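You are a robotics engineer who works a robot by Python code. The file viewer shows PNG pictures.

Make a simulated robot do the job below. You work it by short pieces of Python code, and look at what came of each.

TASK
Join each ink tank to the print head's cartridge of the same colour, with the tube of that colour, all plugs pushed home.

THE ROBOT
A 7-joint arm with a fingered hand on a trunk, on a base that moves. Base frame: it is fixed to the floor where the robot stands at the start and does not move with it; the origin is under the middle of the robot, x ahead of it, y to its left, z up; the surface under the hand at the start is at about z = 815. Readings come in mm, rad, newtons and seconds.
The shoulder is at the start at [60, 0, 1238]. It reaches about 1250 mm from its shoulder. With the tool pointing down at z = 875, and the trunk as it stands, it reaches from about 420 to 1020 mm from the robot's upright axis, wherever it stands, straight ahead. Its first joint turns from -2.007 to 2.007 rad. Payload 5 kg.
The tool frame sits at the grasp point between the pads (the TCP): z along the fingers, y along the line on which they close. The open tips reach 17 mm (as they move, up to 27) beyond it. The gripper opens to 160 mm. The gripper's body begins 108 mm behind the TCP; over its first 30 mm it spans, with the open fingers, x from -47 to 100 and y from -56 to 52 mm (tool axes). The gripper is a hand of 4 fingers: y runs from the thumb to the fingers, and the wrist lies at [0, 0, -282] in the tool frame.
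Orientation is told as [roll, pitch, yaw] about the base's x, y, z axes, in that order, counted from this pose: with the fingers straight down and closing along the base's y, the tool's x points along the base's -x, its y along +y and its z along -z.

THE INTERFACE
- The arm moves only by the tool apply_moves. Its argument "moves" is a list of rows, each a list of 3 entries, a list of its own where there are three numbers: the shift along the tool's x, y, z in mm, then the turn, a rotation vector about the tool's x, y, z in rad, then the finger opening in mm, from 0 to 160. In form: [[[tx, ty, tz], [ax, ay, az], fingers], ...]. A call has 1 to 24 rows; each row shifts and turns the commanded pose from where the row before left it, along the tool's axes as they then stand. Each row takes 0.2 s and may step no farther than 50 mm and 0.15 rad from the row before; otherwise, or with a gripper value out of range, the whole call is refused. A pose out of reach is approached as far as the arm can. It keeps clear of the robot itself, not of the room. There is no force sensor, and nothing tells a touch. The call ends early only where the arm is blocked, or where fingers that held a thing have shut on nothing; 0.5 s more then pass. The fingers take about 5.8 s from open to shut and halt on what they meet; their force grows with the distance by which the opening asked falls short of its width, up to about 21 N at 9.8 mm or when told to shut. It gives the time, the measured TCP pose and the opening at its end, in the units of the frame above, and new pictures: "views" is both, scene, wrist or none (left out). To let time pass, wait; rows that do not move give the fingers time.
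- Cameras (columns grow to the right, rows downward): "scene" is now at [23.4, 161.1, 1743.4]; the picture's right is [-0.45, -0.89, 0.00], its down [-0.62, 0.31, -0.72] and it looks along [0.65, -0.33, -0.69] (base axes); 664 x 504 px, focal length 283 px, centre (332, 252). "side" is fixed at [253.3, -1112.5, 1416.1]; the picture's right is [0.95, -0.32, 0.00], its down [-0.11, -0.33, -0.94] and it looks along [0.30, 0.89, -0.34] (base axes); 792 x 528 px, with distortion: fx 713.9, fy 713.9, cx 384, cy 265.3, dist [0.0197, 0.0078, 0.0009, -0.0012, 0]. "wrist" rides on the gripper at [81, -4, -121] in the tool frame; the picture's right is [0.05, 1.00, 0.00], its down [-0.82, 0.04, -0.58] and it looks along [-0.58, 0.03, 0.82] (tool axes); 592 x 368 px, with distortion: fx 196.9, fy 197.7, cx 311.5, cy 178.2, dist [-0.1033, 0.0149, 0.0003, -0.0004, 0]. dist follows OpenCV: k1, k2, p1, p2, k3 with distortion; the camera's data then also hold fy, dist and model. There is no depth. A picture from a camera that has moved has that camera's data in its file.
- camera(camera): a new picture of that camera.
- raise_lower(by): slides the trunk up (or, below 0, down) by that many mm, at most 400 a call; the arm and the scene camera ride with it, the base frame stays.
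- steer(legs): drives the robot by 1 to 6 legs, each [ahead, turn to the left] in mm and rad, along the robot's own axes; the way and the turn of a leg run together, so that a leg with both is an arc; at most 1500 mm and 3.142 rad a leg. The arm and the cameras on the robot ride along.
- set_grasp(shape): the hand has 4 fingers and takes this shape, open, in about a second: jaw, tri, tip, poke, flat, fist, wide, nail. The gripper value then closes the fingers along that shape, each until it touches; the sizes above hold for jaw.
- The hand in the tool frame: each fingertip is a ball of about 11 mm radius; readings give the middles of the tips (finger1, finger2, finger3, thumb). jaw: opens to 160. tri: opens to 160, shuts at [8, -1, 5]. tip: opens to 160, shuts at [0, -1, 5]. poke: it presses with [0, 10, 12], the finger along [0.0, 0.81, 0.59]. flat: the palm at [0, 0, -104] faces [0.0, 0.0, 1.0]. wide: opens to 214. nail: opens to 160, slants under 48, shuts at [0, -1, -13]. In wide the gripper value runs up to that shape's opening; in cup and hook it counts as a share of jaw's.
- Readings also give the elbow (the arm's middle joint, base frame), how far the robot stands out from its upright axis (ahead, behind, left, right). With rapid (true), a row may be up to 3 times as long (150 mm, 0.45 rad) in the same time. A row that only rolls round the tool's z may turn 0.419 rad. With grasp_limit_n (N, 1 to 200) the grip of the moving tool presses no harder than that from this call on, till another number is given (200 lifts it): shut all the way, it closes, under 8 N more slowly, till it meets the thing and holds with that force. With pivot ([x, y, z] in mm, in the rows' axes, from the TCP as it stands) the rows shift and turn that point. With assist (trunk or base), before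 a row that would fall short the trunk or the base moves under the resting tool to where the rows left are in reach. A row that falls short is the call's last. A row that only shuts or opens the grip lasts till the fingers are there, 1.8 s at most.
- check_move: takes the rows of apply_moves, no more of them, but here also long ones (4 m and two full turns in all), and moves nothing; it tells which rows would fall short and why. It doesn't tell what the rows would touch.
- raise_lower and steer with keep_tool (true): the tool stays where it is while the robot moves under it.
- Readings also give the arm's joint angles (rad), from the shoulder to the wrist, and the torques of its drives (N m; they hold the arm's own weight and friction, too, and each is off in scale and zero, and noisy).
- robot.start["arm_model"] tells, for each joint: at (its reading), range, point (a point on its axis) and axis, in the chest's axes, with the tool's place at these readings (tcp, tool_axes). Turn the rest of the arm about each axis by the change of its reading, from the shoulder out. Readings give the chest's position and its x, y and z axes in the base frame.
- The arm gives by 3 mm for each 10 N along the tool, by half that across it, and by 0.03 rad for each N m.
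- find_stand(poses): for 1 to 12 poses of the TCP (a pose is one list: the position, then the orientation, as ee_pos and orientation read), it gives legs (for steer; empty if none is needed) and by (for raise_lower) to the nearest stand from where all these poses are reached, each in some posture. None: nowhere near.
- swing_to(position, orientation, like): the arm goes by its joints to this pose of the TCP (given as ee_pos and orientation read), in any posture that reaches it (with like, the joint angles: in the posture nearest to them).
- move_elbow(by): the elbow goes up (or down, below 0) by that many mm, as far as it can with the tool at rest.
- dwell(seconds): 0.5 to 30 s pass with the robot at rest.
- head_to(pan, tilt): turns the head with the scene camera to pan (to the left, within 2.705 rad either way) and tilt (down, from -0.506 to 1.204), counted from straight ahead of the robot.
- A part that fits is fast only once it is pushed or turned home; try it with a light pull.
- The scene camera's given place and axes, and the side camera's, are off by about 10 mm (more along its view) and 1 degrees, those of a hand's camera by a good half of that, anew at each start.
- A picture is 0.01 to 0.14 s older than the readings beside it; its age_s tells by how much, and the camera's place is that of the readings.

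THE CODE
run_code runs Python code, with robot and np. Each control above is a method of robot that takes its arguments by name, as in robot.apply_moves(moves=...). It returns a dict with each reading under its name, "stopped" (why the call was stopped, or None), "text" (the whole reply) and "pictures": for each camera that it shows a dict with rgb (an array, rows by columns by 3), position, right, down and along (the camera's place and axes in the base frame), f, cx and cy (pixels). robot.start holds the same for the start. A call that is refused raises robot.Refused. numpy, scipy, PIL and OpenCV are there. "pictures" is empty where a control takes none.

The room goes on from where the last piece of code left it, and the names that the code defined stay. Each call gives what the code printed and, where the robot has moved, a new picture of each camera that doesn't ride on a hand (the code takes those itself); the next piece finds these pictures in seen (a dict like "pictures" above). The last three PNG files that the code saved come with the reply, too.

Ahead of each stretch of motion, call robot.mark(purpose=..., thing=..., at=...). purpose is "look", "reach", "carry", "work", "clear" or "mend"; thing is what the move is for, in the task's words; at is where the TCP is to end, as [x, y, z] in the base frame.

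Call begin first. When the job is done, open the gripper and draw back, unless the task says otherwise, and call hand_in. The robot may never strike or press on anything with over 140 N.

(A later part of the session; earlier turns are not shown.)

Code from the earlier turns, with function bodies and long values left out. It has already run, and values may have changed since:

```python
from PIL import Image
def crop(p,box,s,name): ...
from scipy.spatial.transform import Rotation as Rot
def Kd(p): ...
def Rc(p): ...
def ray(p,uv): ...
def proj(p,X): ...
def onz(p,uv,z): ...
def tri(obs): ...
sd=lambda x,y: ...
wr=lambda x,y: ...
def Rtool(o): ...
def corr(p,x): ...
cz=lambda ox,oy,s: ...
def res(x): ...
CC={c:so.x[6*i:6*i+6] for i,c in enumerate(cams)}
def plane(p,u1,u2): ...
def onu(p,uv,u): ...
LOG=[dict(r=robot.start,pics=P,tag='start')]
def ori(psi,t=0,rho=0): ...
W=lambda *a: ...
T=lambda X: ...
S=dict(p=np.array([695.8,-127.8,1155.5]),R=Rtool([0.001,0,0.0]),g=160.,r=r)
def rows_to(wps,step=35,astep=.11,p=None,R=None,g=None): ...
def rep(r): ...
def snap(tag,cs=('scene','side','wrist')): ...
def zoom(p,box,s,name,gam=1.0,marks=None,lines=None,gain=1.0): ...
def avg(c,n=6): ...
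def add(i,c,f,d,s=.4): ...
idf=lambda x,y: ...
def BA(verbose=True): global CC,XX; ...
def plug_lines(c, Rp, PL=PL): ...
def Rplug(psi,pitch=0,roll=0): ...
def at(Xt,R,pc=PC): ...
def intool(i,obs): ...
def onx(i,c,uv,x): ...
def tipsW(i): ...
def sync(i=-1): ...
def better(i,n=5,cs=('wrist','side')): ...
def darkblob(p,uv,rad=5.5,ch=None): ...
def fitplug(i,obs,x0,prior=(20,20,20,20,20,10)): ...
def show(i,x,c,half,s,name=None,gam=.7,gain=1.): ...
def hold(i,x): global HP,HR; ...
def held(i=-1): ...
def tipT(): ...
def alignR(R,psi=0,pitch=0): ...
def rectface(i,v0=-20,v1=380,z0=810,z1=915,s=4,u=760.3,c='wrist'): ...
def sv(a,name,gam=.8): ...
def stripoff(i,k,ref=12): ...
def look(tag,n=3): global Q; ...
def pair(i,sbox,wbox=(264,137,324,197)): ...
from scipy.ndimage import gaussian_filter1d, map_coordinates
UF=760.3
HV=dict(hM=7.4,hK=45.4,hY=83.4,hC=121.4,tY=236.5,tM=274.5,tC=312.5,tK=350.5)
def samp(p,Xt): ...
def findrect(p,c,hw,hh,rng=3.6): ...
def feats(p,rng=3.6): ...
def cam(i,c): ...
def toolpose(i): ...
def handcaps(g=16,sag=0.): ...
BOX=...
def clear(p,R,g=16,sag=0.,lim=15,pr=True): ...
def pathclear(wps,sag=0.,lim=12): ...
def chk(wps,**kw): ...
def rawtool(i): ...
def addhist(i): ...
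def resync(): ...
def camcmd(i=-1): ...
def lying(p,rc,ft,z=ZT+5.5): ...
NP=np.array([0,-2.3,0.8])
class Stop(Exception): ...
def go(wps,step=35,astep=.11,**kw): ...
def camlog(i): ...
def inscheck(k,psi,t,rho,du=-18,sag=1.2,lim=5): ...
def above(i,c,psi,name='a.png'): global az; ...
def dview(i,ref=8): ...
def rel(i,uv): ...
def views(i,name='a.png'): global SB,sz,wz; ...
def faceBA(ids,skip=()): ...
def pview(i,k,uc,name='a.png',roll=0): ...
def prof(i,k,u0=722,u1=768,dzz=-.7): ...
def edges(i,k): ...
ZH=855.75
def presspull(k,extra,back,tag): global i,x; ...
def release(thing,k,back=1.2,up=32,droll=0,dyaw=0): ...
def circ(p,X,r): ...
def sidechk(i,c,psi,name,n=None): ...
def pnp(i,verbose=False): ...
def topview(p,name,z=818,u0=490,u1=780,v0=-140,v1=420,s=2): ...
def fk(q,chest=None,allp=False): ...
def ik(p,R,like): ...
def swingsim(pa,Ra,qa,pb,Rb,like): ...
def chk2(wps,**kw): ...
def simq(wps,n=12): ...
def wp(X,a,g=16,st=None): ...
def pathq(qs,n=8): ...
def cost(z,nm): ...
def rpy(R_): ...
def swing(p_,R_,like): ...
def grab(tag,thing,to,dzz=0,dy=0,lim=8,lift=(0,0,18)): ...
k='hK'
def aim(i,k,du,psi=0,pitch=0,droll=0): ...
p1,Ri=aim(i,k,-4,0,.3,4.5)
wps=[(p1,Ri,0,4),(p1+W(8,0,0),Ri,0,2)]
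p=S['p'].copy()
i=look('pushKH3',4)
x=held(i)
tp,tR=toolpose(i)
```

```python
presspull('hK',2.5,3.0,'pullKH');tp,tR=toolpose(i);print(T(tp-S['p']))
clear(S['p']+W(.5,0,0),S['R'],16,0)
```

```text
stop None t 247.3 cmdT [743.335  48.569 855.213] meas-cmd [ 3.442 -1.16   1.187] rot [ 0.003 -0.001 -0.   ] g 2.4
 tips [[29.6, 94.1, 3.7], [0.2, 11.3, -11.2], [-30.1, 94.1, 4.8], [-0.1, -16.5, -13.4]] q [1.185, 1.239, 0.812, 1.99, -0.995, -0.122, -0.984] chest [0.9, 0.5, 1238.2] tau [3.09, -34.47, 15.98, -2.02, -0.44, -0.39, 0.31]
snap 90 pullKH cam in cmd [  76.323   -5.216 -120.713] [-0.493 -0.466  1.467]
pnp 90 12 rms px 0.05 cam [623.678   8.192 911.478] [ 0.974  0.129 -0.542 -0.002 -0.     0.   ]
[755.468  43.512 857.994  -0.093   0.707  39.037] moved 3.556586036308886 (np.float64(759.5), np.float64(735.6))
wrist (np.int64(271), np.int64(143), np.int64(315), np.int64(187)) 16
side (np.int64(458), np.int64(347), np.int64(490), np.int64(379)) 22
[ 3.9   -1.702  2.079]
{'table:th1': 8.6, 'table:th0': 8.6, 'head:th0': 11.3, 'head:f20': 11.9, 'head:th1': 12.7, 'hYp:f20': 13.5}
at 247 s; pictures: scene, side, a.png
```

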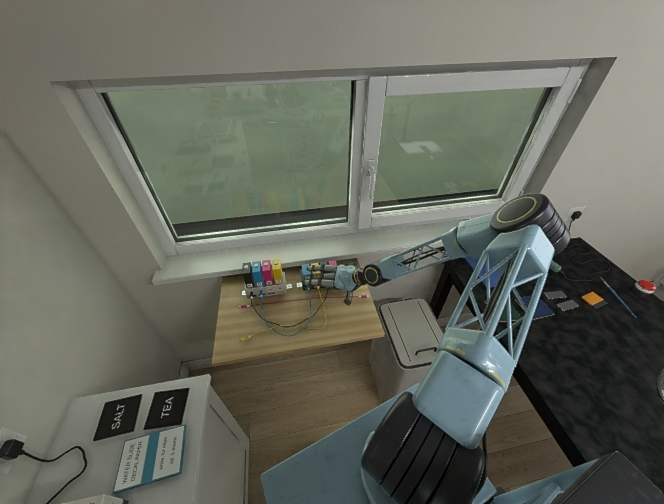

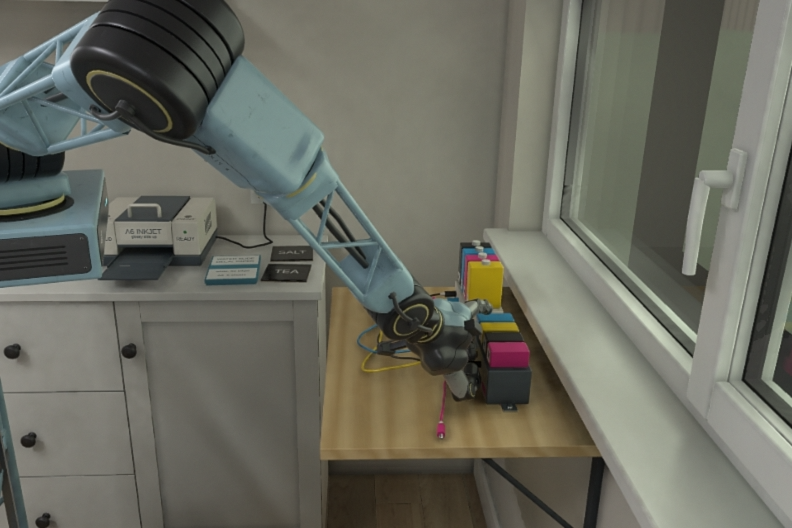

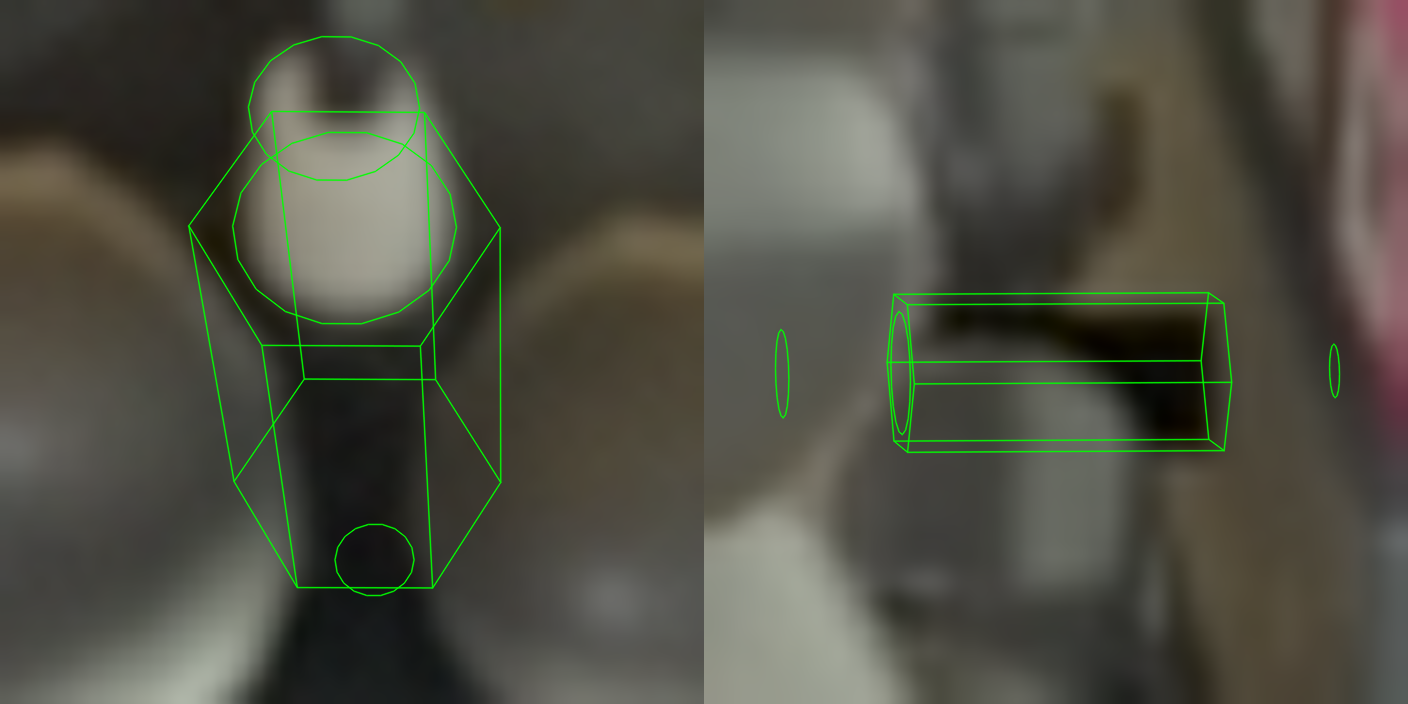

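```python
R0=S['R'];u_=T(-R0[:,2]);u_[0]=0;u_/=np.linalg.norm(u_);p=S['p']+W(2.4,0,0)
wps=[(p,None,16,1.2),(p+W(u_*.8),None,16,.2),(p+W(u_*16+[-8,0,0]),None,16,8),(p+W(u_*26+[-42,0,8]),None,16,13)]
pathclear(wps,0,8)
robot.mark(purpose='clear',thing='black tube plug',at=list(wps[-1][0]))
go(wps)
i=look('relKH',10);addhist(i);pnp(i);print({kk:[float(e) for e in edges(i,kk)] for kk in ('tK','tC','hC','hY','hK')});pview(i,'hK',748.3,roll=39)
zoom(cam(i,'side'),(440,325,495,380),16,'b.png',.8,gain=1.4);
```

```text
[746.  49. 855.] {}
[746.  48. 856.] {}
[738.  38. 867.] {}
[704.  31. 883.] {}
stop None t 250.2 cmdT [703.735  31.418 882.753] meas-cmd [-0.854  0.397 -0.353] rot [0.002 0.001 0.   ] g 16.4
 tips [[30.3, 124.2, -15.4], [0.8, 17.7, -11.9], [-30.3, 124.4, -15.8], [0.3, -21.3, -13.6]] q [1.262, 1.168, 0.82, 2.101, -1.0, -0.143, -0.984] chest [0.4, 0.5, 1238.2] tau [4.08, -33.93, 15.19, -5.12, -0.56, -1.46, 0.29]
snap 91 relKH cam in cmd [  79.886   -5.773 -121.723] [-0.491 -0.467  1.468]
pnp 91 10 rms px 0.15 cam [580.096  -7.93  939.372] [ 2.535  0.475 -1.081 -0.001 -0.003 -0.001]
{'tK': [761.2, 734.0], 'tC': [760.1, 731.8], 'hC': [759.9, 736.4], 'hY': [760.2, 735.2], 'hK': [759.6, 735.9]}
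wrist (np.int64(269), np.int64(136), np.int64(313), np.int64(180)) 16
side (np.int64(458), np.int64(347), np.int64(490), np.int64(379)) 22
at 250 s; pictures: scene, side, a.png, b.png
```

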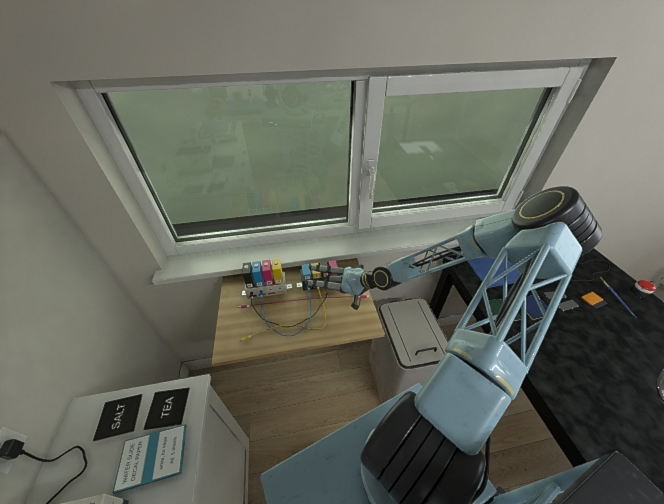

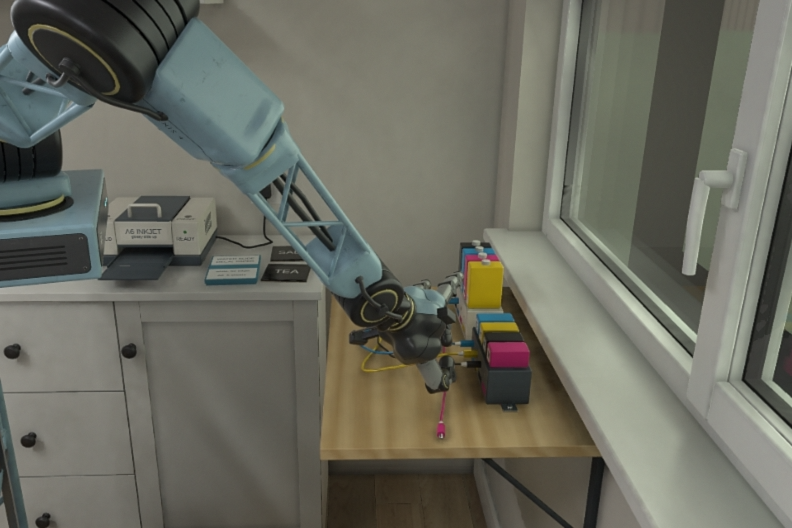

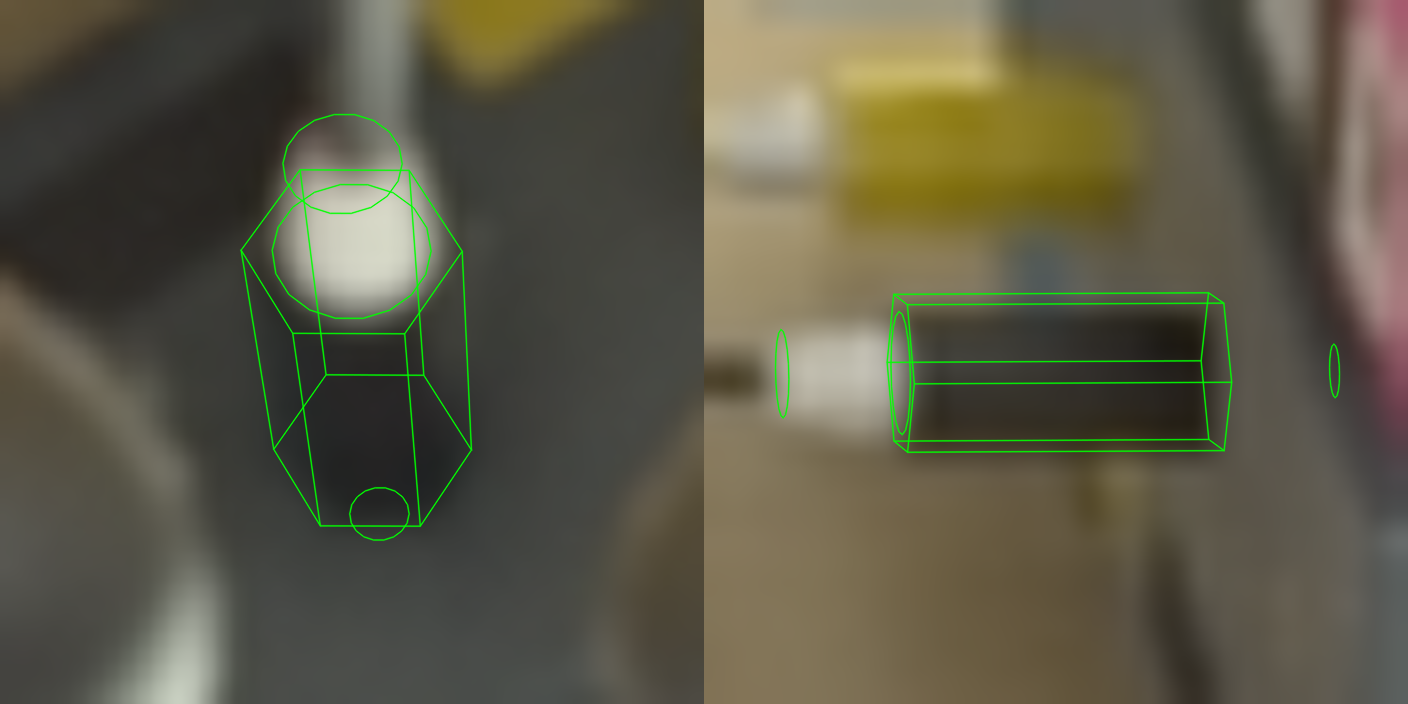

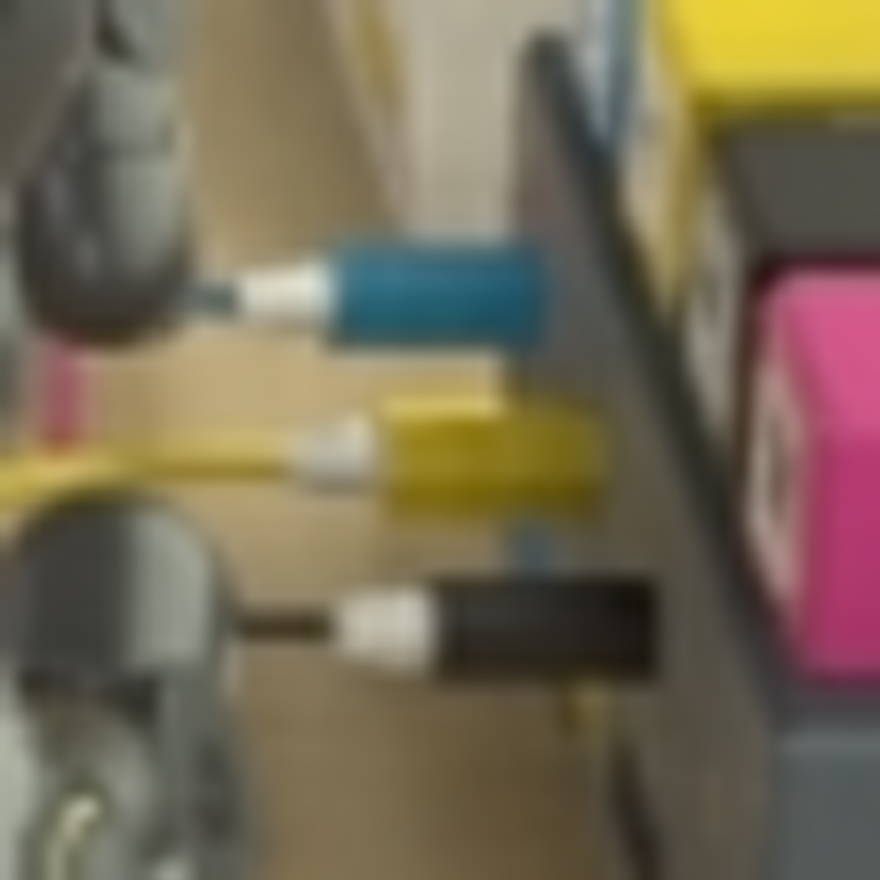

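```python
def edges2(i,k):
    p=cam(i,'side');us=np.arange(720,768,.05);X=np.zeros((5,len(us),3));X[...,0]=us;X[...,1]=HV[k]-4;X[...,2]=ZH+1.7+np.linspace(-1.6,1.6,5)[:,None]
    g=samp(p,X).mean(0)@[.299,.587,.114];G=np.abs(gaussian_filter1d(g,14,order=1));o=[]
    for a,b in ((723,731),(732,740),(756,764)):
        m=(us>a)&(us<b);o.append(round(float(us[m][G[m].argmax()]),2))
    return o
for j,ks in ((75,('tK','tC','hC','hY')),(81,('tK','tC','hC','hY')),(i,('hC','hY','hK'))): print(j,{kk:edges2(j,kk) for kk in ks})
Image.fromarray(np.hstack([show(i,[748.3,HV[kk],ZH,0,0,ro],'wrist',16,14,gain=1.4) for kk,ro in (('hK',39),('hY',44),('hC',27))])).save('a.png')
zoom(LOG[i]['pics']['wrist'],(0,0,592,368),2,'c.png',.8,gain=1.2)
sc=robot.camera(camera='scene')['pictures']['scene'];topview(corr(sc,CC['scene']),'b.png',821,v1=480)
```

```text
75 {'tK': [726.15, 736.35, 760.35], 'tC': [727.05, 736.1, 759.95], 'hC': [726.1, 736.2, 756.9], 'hY': [726.1, 734.9, 760.3]}
81 {'tK': [726.15, 736.4, 760.35], 'tC': [727.1, 736.05, 760.0], 'hC': [726.05, 736.2, 756.4], 'hY': [726.15, 735.05, 760.25]}
91 {'hC': [726.05, 736.25, 759.8], 'hY': [725.9, 735.0, 760.15], 'hK': [725.9, 735.7, 759.4]}
wrist (np.int64(275), np.int64(142), np.int64(307), np.int64(174)) 14
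wrist (np.int64(304), np.int64(122), np.int64(336), np.int64(154)) 14
wrist (np.int64(330), np.int64(105), np.int64(362), np.int64(137)) 14
at 250 s; pictures: a.png, c.png, b.png
```

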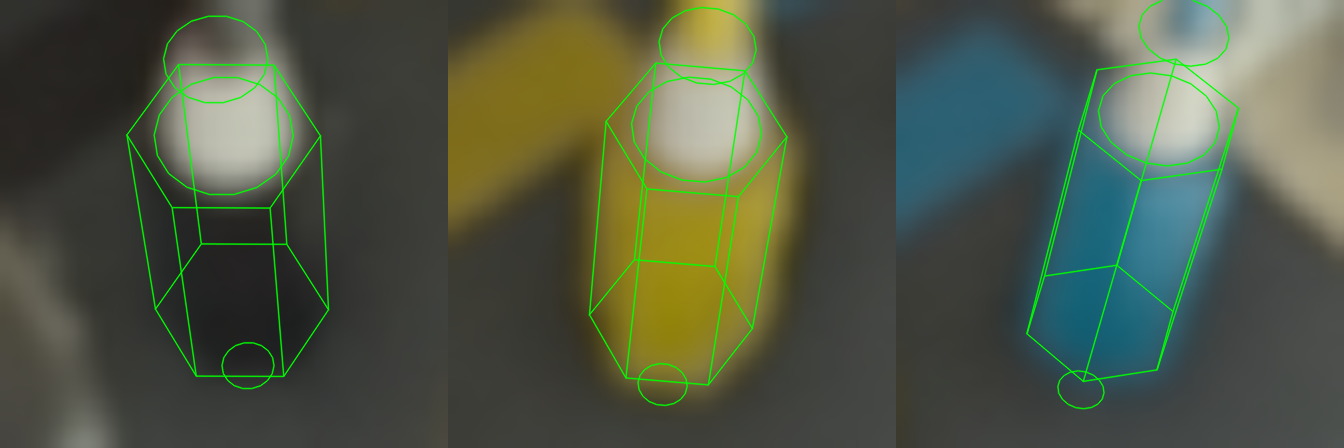

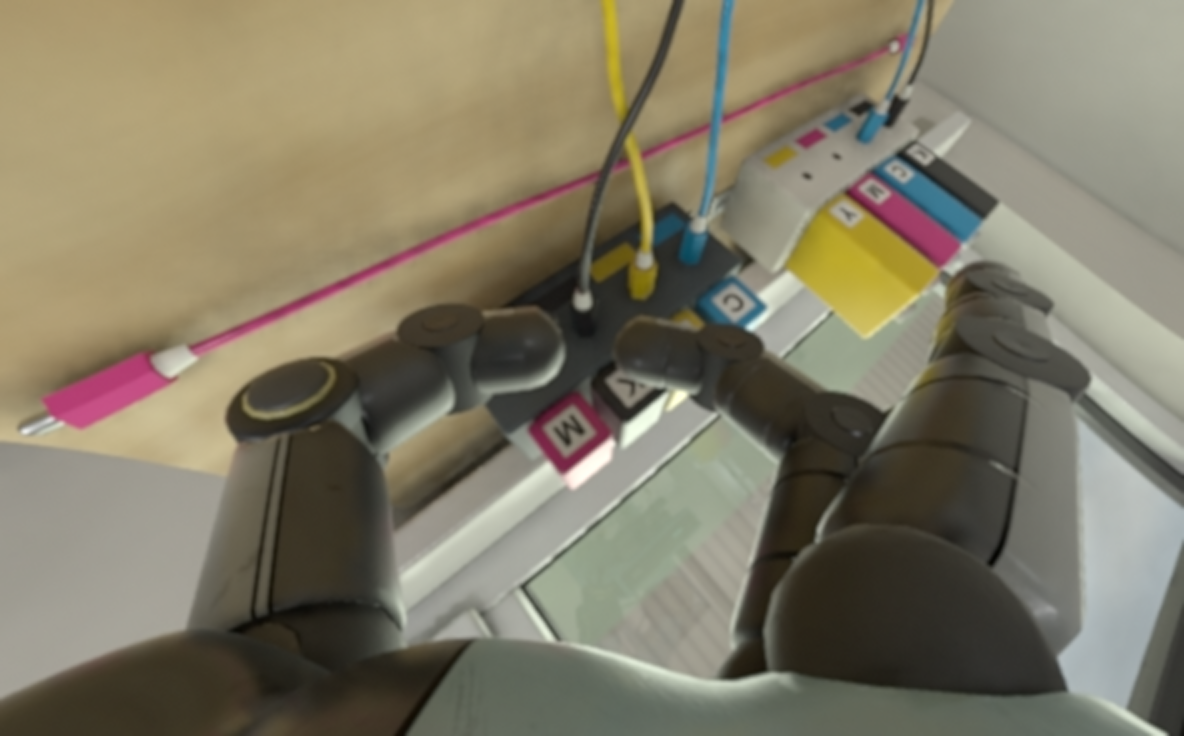

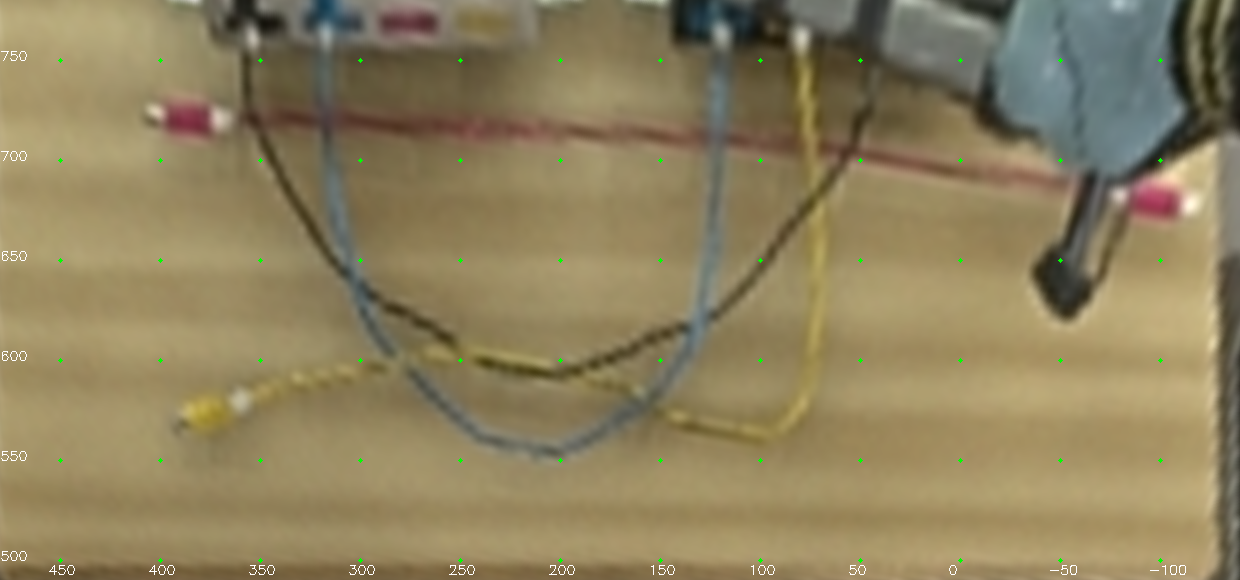

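```python
BOX['hKp']=([727,38,849.5],[760,51,862.5])
B=dict(BOX);BOX.pop('table')
for kk in ('hY','hK','hC','tC'): BOX['a'+kk]=([690,HV[kk]-3,845],[727,HV[kk]+3,858])
for psi_,t_ in ((80,33),(90,33),(100,33)):
    print('hand psi',psi_,t_)
    for v in (180,200,215,230,250,270,290):
        row=[]
        for u in (675,685,695,705,715):
            R_=ori(psi_,t_,5.5);o=clear(at([u,v,817.6],R_,NP),R_,16,0,30,False);k_=min(o,key=o.get) if o else None
            row.append('%5.1f %-11s'%(o[k_],k_) if k_ else '  ok             ')
        print(v,' '.join(row))
BOX.clear();BOX.update(B)
for kk in ('tM','tY'):
  for t_ in (30,35,40,45):
    for rho_ in (10,16,24):
      print(kk,t_,rho_,[(ps_,list(inscheck(kk,ps_,t_,rho_,du=-19,sag=1.45,lim=8).items())[:1]) for ps_ in (4,8,12)])
```

```text
hand psi 80 33
180  -7.8 hCp:th2      -7.8 hCp:th2     -11.3 head:th2    -21.3 head:th2    -26.1 head:th2   
200  10.0 hCp:th2       3.6 head:th2     -3.2 head:th2     -9.8 head:th2    -12.2 head:th2   
215  19.7 ahY:cam      11.7 ahY:cam       5.3 ahY:cam       1.9 ahY:cam      -0.9 cart:palm  
230  18.9 ahY:cam      10.8 ahY:cam       4.1 ahY:cam      -2.1 hold:th1     -9.1 hold:th1   
250   9.5 hold:th2     -0.0 hold:th2     -8.2 hold:th2    -15.3 hold:th1    -20.3 hold:th1   
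270   8.7 hold:th2     -1.3 hold:th2    -11.3 hold:th2    -21.3 hold:th2    -29.9 hold:th2   
290   8.7 hold:th2     -1.3 hold:th2    -11.3 hold:th2    -21.3 hold:th2    -31.3 hold:th2   
hand psi 90 33
180   1.2 hCp:th2      -6.8 head:th2    -14.8 head:th2    -19.1 head:th2    -20.6 cart:th2   
200   3.3 ahK:cam       2.0 ahK:cam      -1.7 head:th2     -5.4 head:th2    -14.9 cart:palm  
215   3.4 ahY:cam       2.1 ahY:cam       2.1 ahY:cam      -5.2 cart:palm   -14.9 cart:palm  
230   1.7 ahY:cam       0.3 ahY:cam      -5.0 hold:th1    -11.0 hold:th1    -15.0 hold:th1   
250   2.2 hold:th2     -7.8 hold:th2    -17.8 hold:th2    -23.3 hold:th1    -27.9 hold:th1   
270   1.8 ahC:cam      -7.8 hold:th2    -17.8 hold:th2    -27.8 hold:th2    -35.2 hold:th2   
290   2.2 hold:th2     -7.8 hold:th2    -17.8 hold:th2    -27.8 hold:th2    -35.2 hold:th2   
hand psi 100 33
180   0.4 ahK:cam      -4.9 head:th2    -11.9 head:th2    -19.7 cart:palm   -27.2 cart:palm  
200   3.6 ahK:cam      -2.5 cart:palm   -11.9 cart:palm   -19.7 cart:palm   -27.2 cart:palm  
215   0.9 ahY:cam      -2.5 cart:palm   -11.9 cart:palm   -19.7 cart:palm   -21.9 cart:palm  
230  -1.9 hold:th2    -11.2 hold:th2    -14.9 hold:th1    -18.4 hold:th1    -21.8 hold:th1   
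250  -2.2 hold:th2    -12.2 hold:th2    -22.2 hold:th2    -32.2 hold:th2    -34.9 hold:th1   
270  -2.2 hold:th2    -12.2 hold:th2    -22.2 hold:th2    -32.2 hold:th2    -38.5 hold:th1   
290  -2.2 hold:th2    -12.2 hold:th2    -22.2 hold:th2    -32.2 hold:th2    -38.5 hold:th1   
tM 30 10 [(4, [('tanks:f30', -8.0)]), (8, [('hold:f30', -6.2)]), (12, [('hold:f30', -0.1)])]
tM 30 16 [(4, [('tanks:f30', -10.0)]), (8, [('tanks:f30', -4.2)]), (12, [('tanks:f30', 2.3)])]
tM 30 24 [(4, [('tanks:f30', -11.7)]), (8, [('tanks:f30', -5.6)]), (12, [('tanks:f30', 0.6)])]
tM 35 10 [(4, [('tanks:f30', -7.5)]), (8, [('hold:f30', -3.8)]), (12, [('hold:f30', 1.6)])]
tM 35 16 [(4, [('tanks:f30', -10.0)]), (8, [('tanks:f30', -3.7)]), (12, [('tanks:f30', 2.9)])]
tM 35 24 [(4, [('tanks:f30', -10.8)]), (8, [('tanks:f30', -4.8)]), (12, [('tanks:f30', 1.3)])]
tM 40 10 [(4, [('tanks:f30', -6.7)]), (8, [('hold:f30', -1.2)]), (12, [('hold:f30', 3.7)])]
tM 40 16 [(4, [('tanks:f30', -9.3)]), (8, [('tanks:f30', -2.8)]), (12, [('tanks:f30', 3.7)])]
tM 40 24 [(4, [('tanks:f30', -9.8)]), (8, [('tanks:f30', -3.8)]), (12, [('tanks:f30', 2.2)])]
tM 45 10 [(4, [('tanks:f30', -6.4)]), (8, [('tanks:f30', -0.2)]), (12, [('pC:f20', 3.2)])]
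tM 45 16 [(4, [('tanks:f30', -8.0)]), (8, [('tanks:f30', -1.6)]), (12, [('tanks:f30', 4.8)])]
tM 45 24 [(4, [('tanks:f30', -8.5)]), (8, [('tanks:f30', -2.6)]), (12, [('tanks:f30', 3.4)])]
tY 30 10 [(4, [('tanks:f30', -11.1)]), (8, [('hold:f30', -6.2)]), (12, [('hold:f30', -0.1)])]
tY 30 16 [(4, [('tanks:f30', -11.3)]), (8, [('tanks:f30', -4.8)]), (12, [('tanks:f30', 1.8)])]
tY 30 24 [(4, [('tanks:f30', -11.7)]), (8, [('tanks:f30', -5.6)]), (12, [('tanks:f30', 0.6)])]
tY 35 10 [(4, [('tanks:f30', -10.2)]), (8, [('hold:f30', -3.8)]), (12, [('hold:f30', 1.6)])]
tY 35 16 [(4, [('tanks:f30', -10.4)]), (8, [('tanks:f30', -3.9)]), (12, [('tanks:f30', 2.6)])]
tY 35 24 [(4, [('tanks:f30', -10.8)]), (8, [('tanks:f30', -4.8)]), (12, [('tanks:f30', 1.3)])]
tY 40 10 [(4, [('tanks:f30', -9.1)]), (8, [('tanks:f30', -2.4)]), (12, [('hold:f30', 3.7)])]
tY 40 16 [(4, [('tanks:f30', -9.3)]), (8, [('tanks:f30', -2.9)]), (12, [('tanks:f30', 3.6)])]
tY 40 24 [(4, [('tanks:f30', -9.8)]), (8, [('tanks:f30', -3.8)]), (12, [('tanks:f30', 2.2)])]
tY 45 10 [(4, [('tanks:f30', -7.7)]), (8, [('tanks:f30', -1.1)]), (12, [('nb:f20', 3.8)])]
tY 45 16 [(4, [('tanks:f30', -8.0)]), (8, [('tanks:f30', -1.6)]), (12, [('tanks:f30', 4.8)])]
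tY 45 24 [(4, [('tanks:f30', -8.5)]), (8, [('tanks:f30', -2.6)]), (12, [('tanks:f30', 3.4)])]
at 250 s; pictures: none, as the robot has not moved
```

```python
pw=cam(i,'wrist');A=T(onz(pw,wr(160,366),821));B_=T(onz(pw,wr(22,430),821));print(A,B_)
BOX.pop('mR',None);BOX['mL']=([714,364,815.5],[728,408,826.5])
for kk in ('hY','hK','hC','tC'): BOX['a'+kk]=([690,HV[kk]-3,845],[727,HV[kk]+(15 if kk=='hK' else 3),858])
c=np.array([676.5,-97,821.]);psi=-94;d=np.array([np.cos(np.radians(psi)),np.sin(np.radians(psi)),0]);R=ori(psi,27,6)
clear(at(c-9.8*d+[0,0,-3.4],R,NP),R,16,0,8)
wps=[wp([675,-20,900],(-30,36,28)),wp([668,-75,885],(-80,32,12)),(at(c-14*d+[0,0,30],R,NP),R,16,15)]
pull=[wp([650,-80,846],(-98,34,12),0,10),wp([560,-65,846],(-108,38,12),0,16),wp([530,-90,848],(-111,38,12),0,16),wp([485,-192,856],(-111,38,12),0,16)]
ret=[wp([560,-150,868],(-70,40,16),0,20),wp([650,-70,868],(-28,36,28),0,20),wp([698,-2,860],(-6,29,38),0,15),wp([714,HV['hM']+3,851.5],(0,26,41),0,9)]
pathclear(wps,0,15);print(chk2(wps+pull+ret));simq(wps+pull+ret)
```

```text
[680.09  -87.131 821.   ] [ 676.081 -120.252  821.   ]
{'table:th0': 1.0, 'table:th1': 1.3, 'head:f12': 3.3, 'table:f10': 4.8, 'table:f20': 5.1, 'head:f11': 8.0}
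[675. -18. 902.] {}
[670. -74. 886.] {'cart:f10': -4.7, 'cart:f11': 4.0}
[680. -83. 852.] {'cart:f10': 0.9, 'cart:f11': 1.4, 'cart:f12': 5.9, 'head:f10': 12.4, 'head:f11': 13.8}
every row is in reach
    [ 0.6   0.79  0.23  2.37 -0.04 -0.76 -1.07] 0.0
    [ 0.11  0.8  -0.1   2.1   1.57 -0.47 -1.63] 0.0
    [ 0.29  0.88  0.07  1.92  2.01 -0.6  -1.98] 0.0
    [ 0.12  0.91 -0.05  1.99  1.89 -0.62 -1.63] 0.0
    [ 0.07  0.9  -0.03  2.11  1.98 -0.71 -1.45] 0.0
    [ 0.1   0.89 -0.04  2.17  1.95 -0.69 -1.39] 0.0
    [ 0.21  0.86 -0.15  2.28  1.67 -0.58 -1.26] 0.0
    [ 0.27  0.84 -0.05  2.43  0.76 -0.8  -0.98] 0.0
    [ 0.6   0.86  0.07  2.37 -0.28 -0.84 -0.94] 0.0
    [ 0.79  0.93  0.23  2.13 -1.12 -0.6  -0.54] 0.0
    [ 0.72  0.97  0.15  2.   -1.47 -0.67 -0.24] 0.0
at 250 s; pictures: scene, side
```

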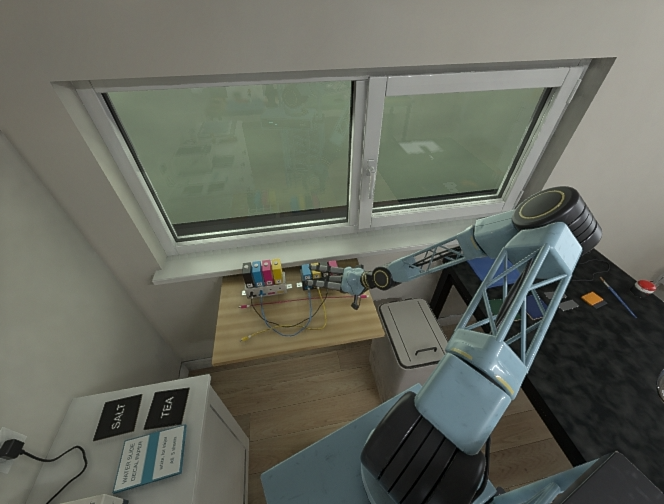

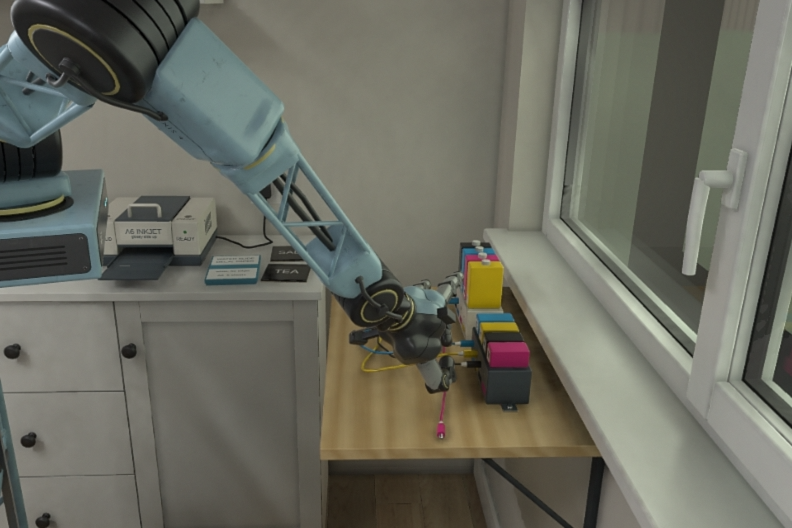

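```python
c=np.array([677.3,-97.5,821.]);psi=-95;d=np.array([np.cos(np.radians(psi)),np.sin(np.radians(psi)),0]);R=ori(psi,26,6)
wps=[wp([655,-45,895],(-28,36,28)),wp([660,-108,875],(-80,32,12)),(at(c-11*d+[0,0,30],R,NP),R,16,13)]
pathclear(wps,0,15);print(chk2(wps))
robot.mark(purpose='reach',thing='magenta tube plug',at=list(at(c-9.8*d+[0,0,-3.4],R,NP)))
go(wps,astep=.13);i=look('above MR',3);addhist(i);resync();above(i,c,psi)
zoom(LOG[i]['pics']['wrist'],(0,0,592,368),2,'c.png',.8,gain=1.2);
```

```text
[655. -43. 897.] {}
[ 662. -107.  876.] {'cart:f10': -0.6}
[680. -86. 852.] {'cart:f12': 13.4}
every row is in reach
stop None t 253.8 cmdT [680.493 -86.385 851.956] meas-cmd [ 0.466 -0.132  0.344] rot [-0.007 -0.    -0.005] g 16.6
 tips [[30.3, 124.2, -15.4], [0.8, 17.7, -11.9], [-30.0, 125.4, -15.0], [0.3, -21.3, -13.6]] q [0.384, 0.89, 0.178, 1.918, 1.955, -0.66, -1.939] chest [-0.4, 0.3, 1238.2] tau [4.18, -39.9, 1.36, -10.79, -0.61, -0.62, 0.16]
snap 92 above MR cam in cmd [  81.75    -4.271 -119.739] [-0.493 -0.475  1.469]
resync [-0.158 -0.157 -0.   ] [-0.     0.    -0.001] rms 0.7
at 254 s; pictures: scene, side, a.png, c.png
```

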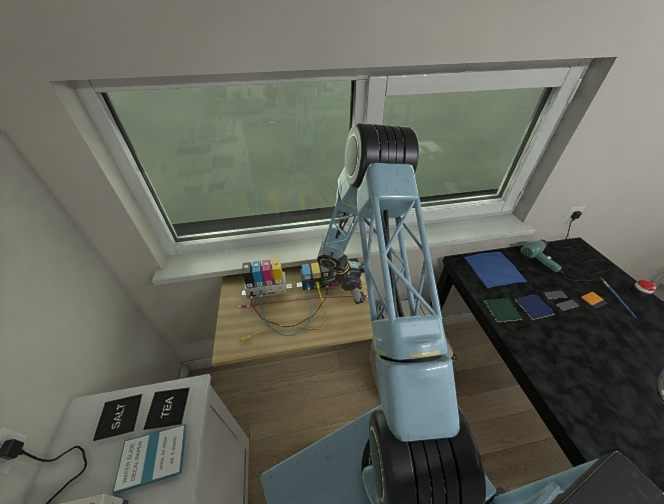

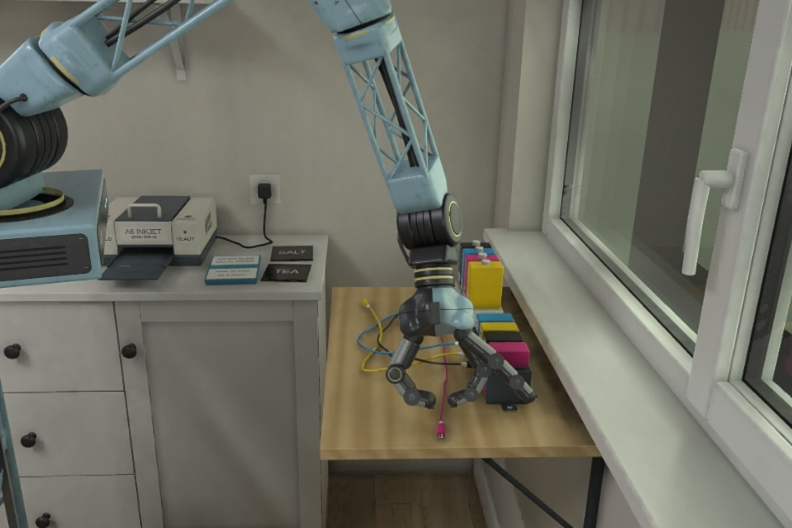

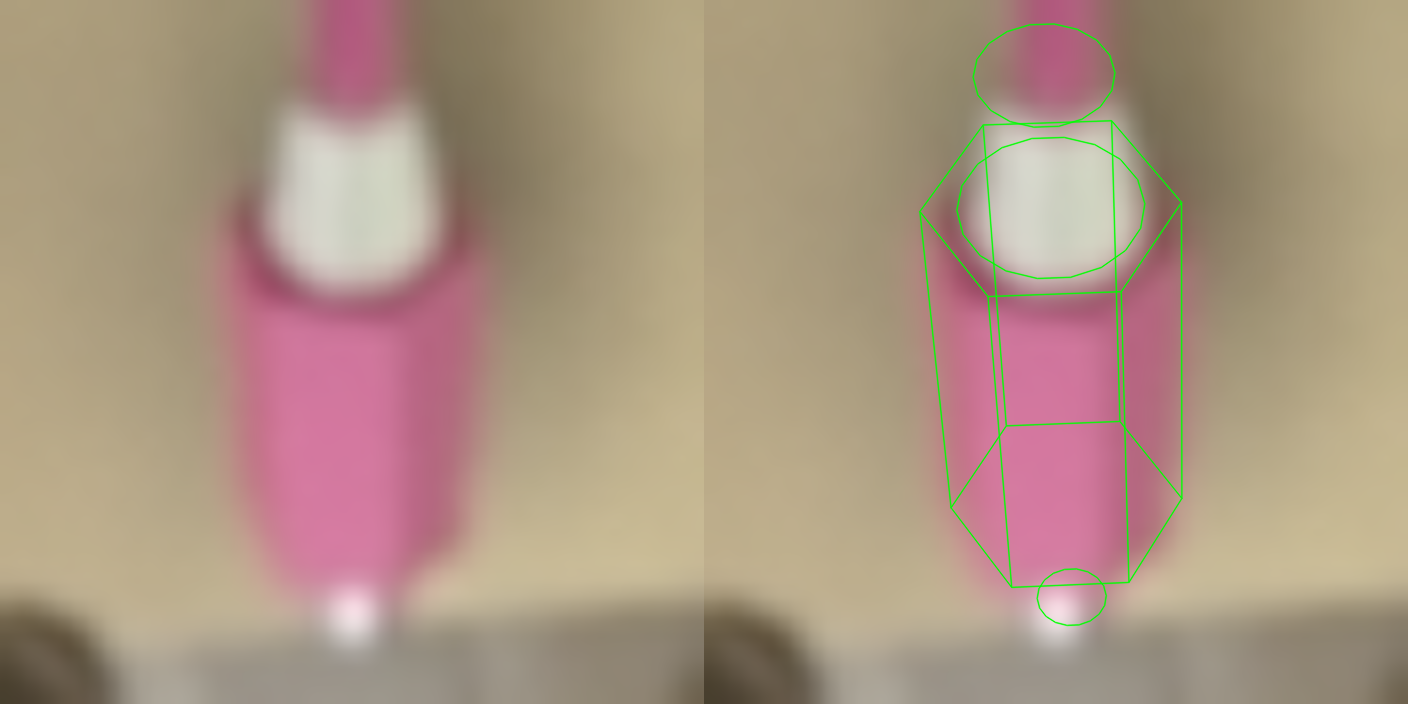

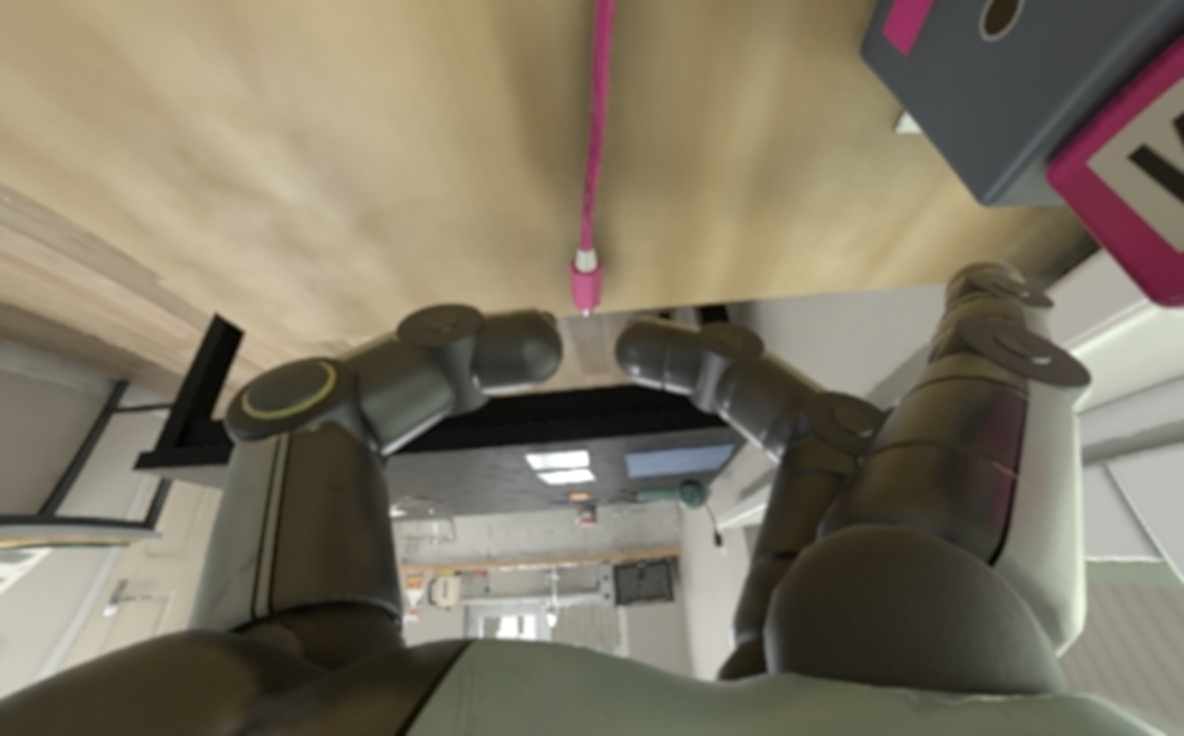

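```python
def pathclear(wps,sag=0.,lim=12,skip=('table',)):
    p,R=S['p'],S['R'];g=S['g'];mn=99
    for w_ in wps:
        R1=R if w_[1] is None else w_[1];g=g if w_[2] is None else w_[2];rv=Rot.from_matrix(R.T@R1).as_rotvec();o={}
        for s in np.linspace(0,1,17)[1:]:
            for k,v in clear(p+(w_[0]-p)*s,R@Rot.from_rotvec(rv*s).as_matrix(),max(g,4),sag,lim,False).items(): o[k]=min(v,o.get(k,99))
        print(T(w_[0]).round(),dict(sorted(o.items(),key=lambda a:a[1])));p,R=w_[0],R1
        mn=min([mn]+[v for k,v in o.items() if k.split(':')[0] not in skip])
    return mn
Image.fromarray(np.hstack([zoom(cam(j,'side'),(470,305,540,375),9,None,.8,gain=1.2) for j in (81,i)])).save('b.png')
pA=camcmd(i);uvA=az(352,226);c,psi,d=lying(pA,uvA,az(356,607))
R=ori(psi,26,6)
wps=[(at(c-10*d+[0,0,10],R,NP),R,16,12),(at(c-10*d+[0,0,-2.8],R,NP),R,16,5)]
if pathclear(wps,0,8)>3:
    go(wps);i=look('down MR',2);dview(i,47)
```

```text
lying [676.929 -99.224 821.   ] -96.93295163058268 24.724132813001724
[680. -89. 832.] {}
[680. -89. 819.] {'table:th0': 1.7, 'table:th1': 2.0, 'table:f20': 5.8, 'table:f10': 6.0}
stop None t 255.2 cmdT [680.374 -89.216 819.156] meas-cmd [-0.303  1.088 -0.956] rot [-0.004  0.     0.002] g 16.6
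 tips [[30.3, 124.2, -15.4], [0.8, 17.7, -11.9], [-30.0, 125.4, -15.0], [0.3, -21.3, -13.6]] q [0.375, 0.951, 0.161, 1.888, 1.929, -0.646, -1.885] chest [-0.5, -0.1, 1238.2] tau [2.73, -40.59, 2.16, -11.28, -0.5, -0.61, 0.34]
snap 93 down MR cam in cmd [  81.046   -4.239 -119.28 ] [-0.496 -0.467  1.463]
at 255 s; pictures: scene, side, b.png, a.png
```

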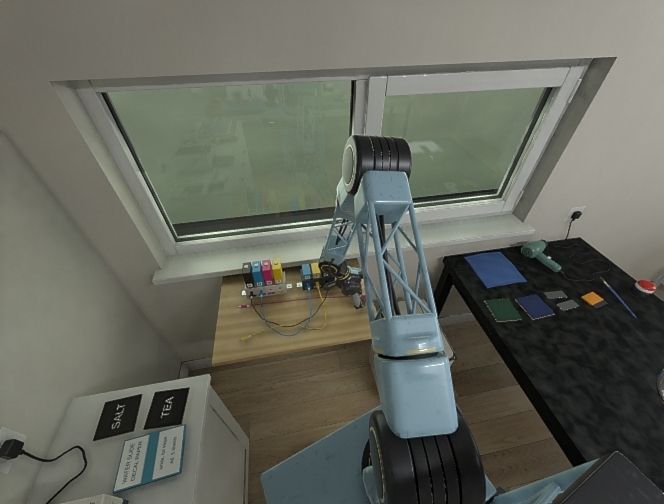

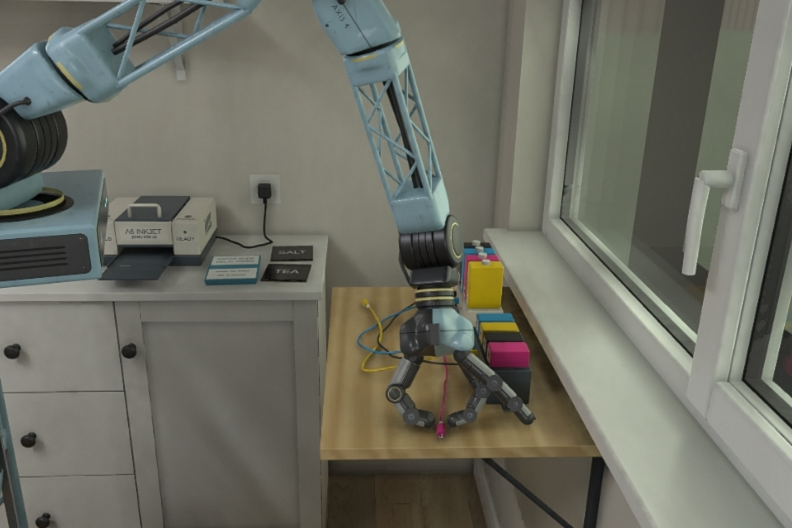

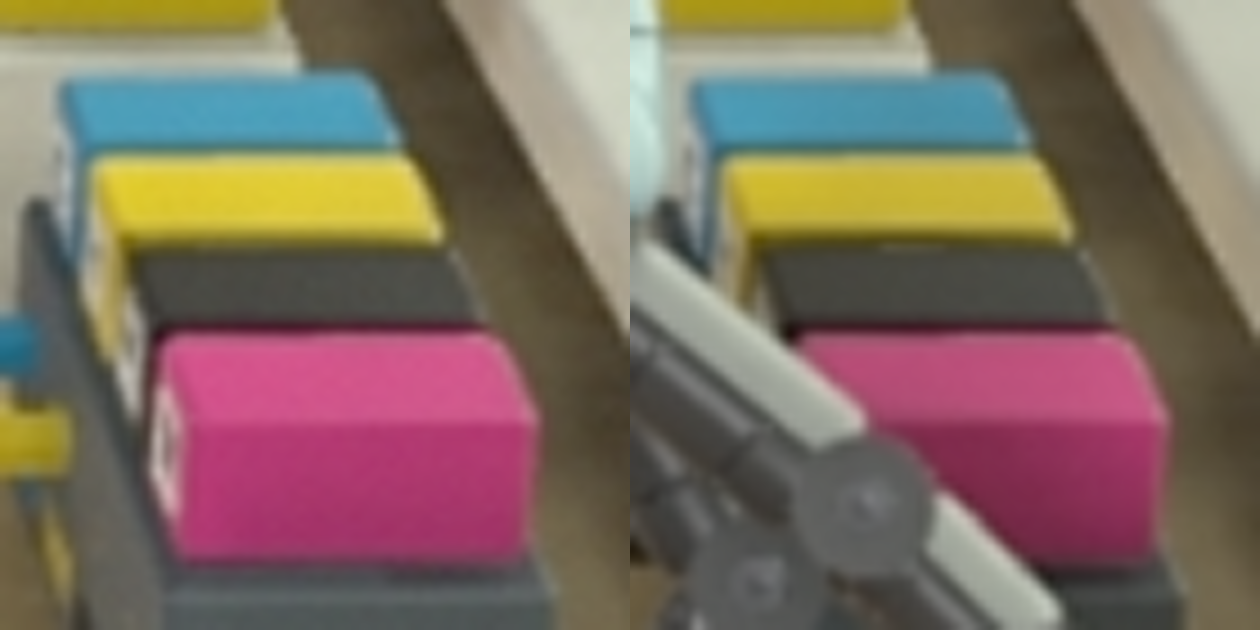

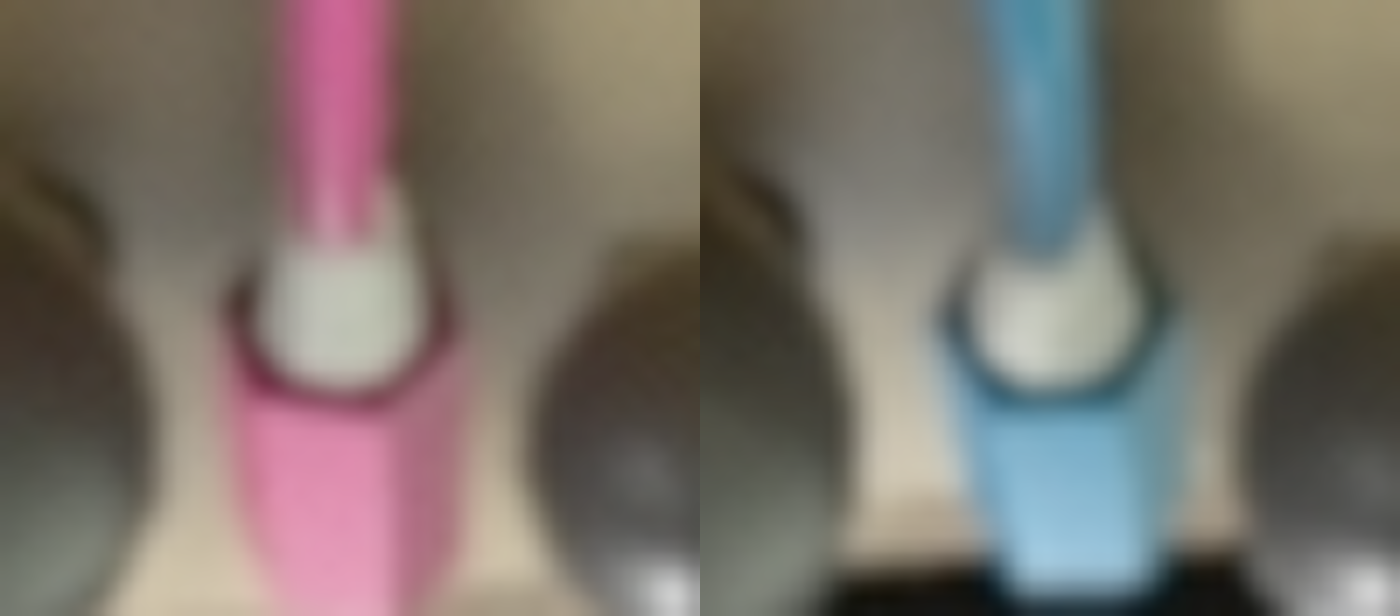

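```python
grab('MR','magenta tube plug',[714,HV['hM'],853],-.8,0,lift=(-5,-1,17))
pull=[wp([650,-85,846],(-100,33,12),0,10),wp([560,-65,846],(-108,36,12),0,16),wp([530,-90,848],(-111,36,12),0,16),wp([492,-177,855],(-111,36,12),0,16)]
pathclear(pull,1.4,12);print(chk2(pull+ret))
```

```text
stop None t 257.1 cmdT [680.374 -89.216 818.356] meas-cmd [-0.811  1.046  1.944] rot [-0.004 -0.008  0.004] g 5.0
 tips [[30.4, 112.4, -4.5], [-0.3, 12.0, -12.0], [-30.8, 106.8, -1.6], [-0.1, -15.8, -14.2]] q [0.374, 0.948, 0.157, 1.892, 1.922, -0.639, -1.874] chest [-0.7, 0.0, 1238.3] tau [2.83, -37.08, 2.18, -9.76, -0.17, -0.68, 0.01]
snap 94 shutMR cam in cmd [  79.782   -4.141 -120.554] [-0.499 -0.463  1.469]
stop None t 258.2 cmdT [675.374 -90.216 835.356] meas-cmd [-0.12   0.385  0.044] rot [-0.005  0.     0.003] g 5.0
 tips [[29.3, 96.1, 3.8], [-0.3, 12.0, -12.0], [-29.9, 94.1, 5.1], [-0.1, -15.8, -14.2]] q [0.386, 0.916, 0.169, 1.915, 1.937, -0.651, -1.897] chest [-0.4, -0.1, 1238.2] tau [3.56, -39.07, 2.4, -10.46, -0.59, -0.89, 0.22]
snap 95 liftMR cam in cmd [  80.759   -4.627 -119.857] [-0.496 -0.467  1.466]
[652. -85. 847.] {'table:f10': 1.7}
[562. -65. 847.] {}
[532. -90. 849.] {}
[ 494. -177.  856.] {}
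every row is in reach
at 258 s; pictures: scene, side, a.png
```

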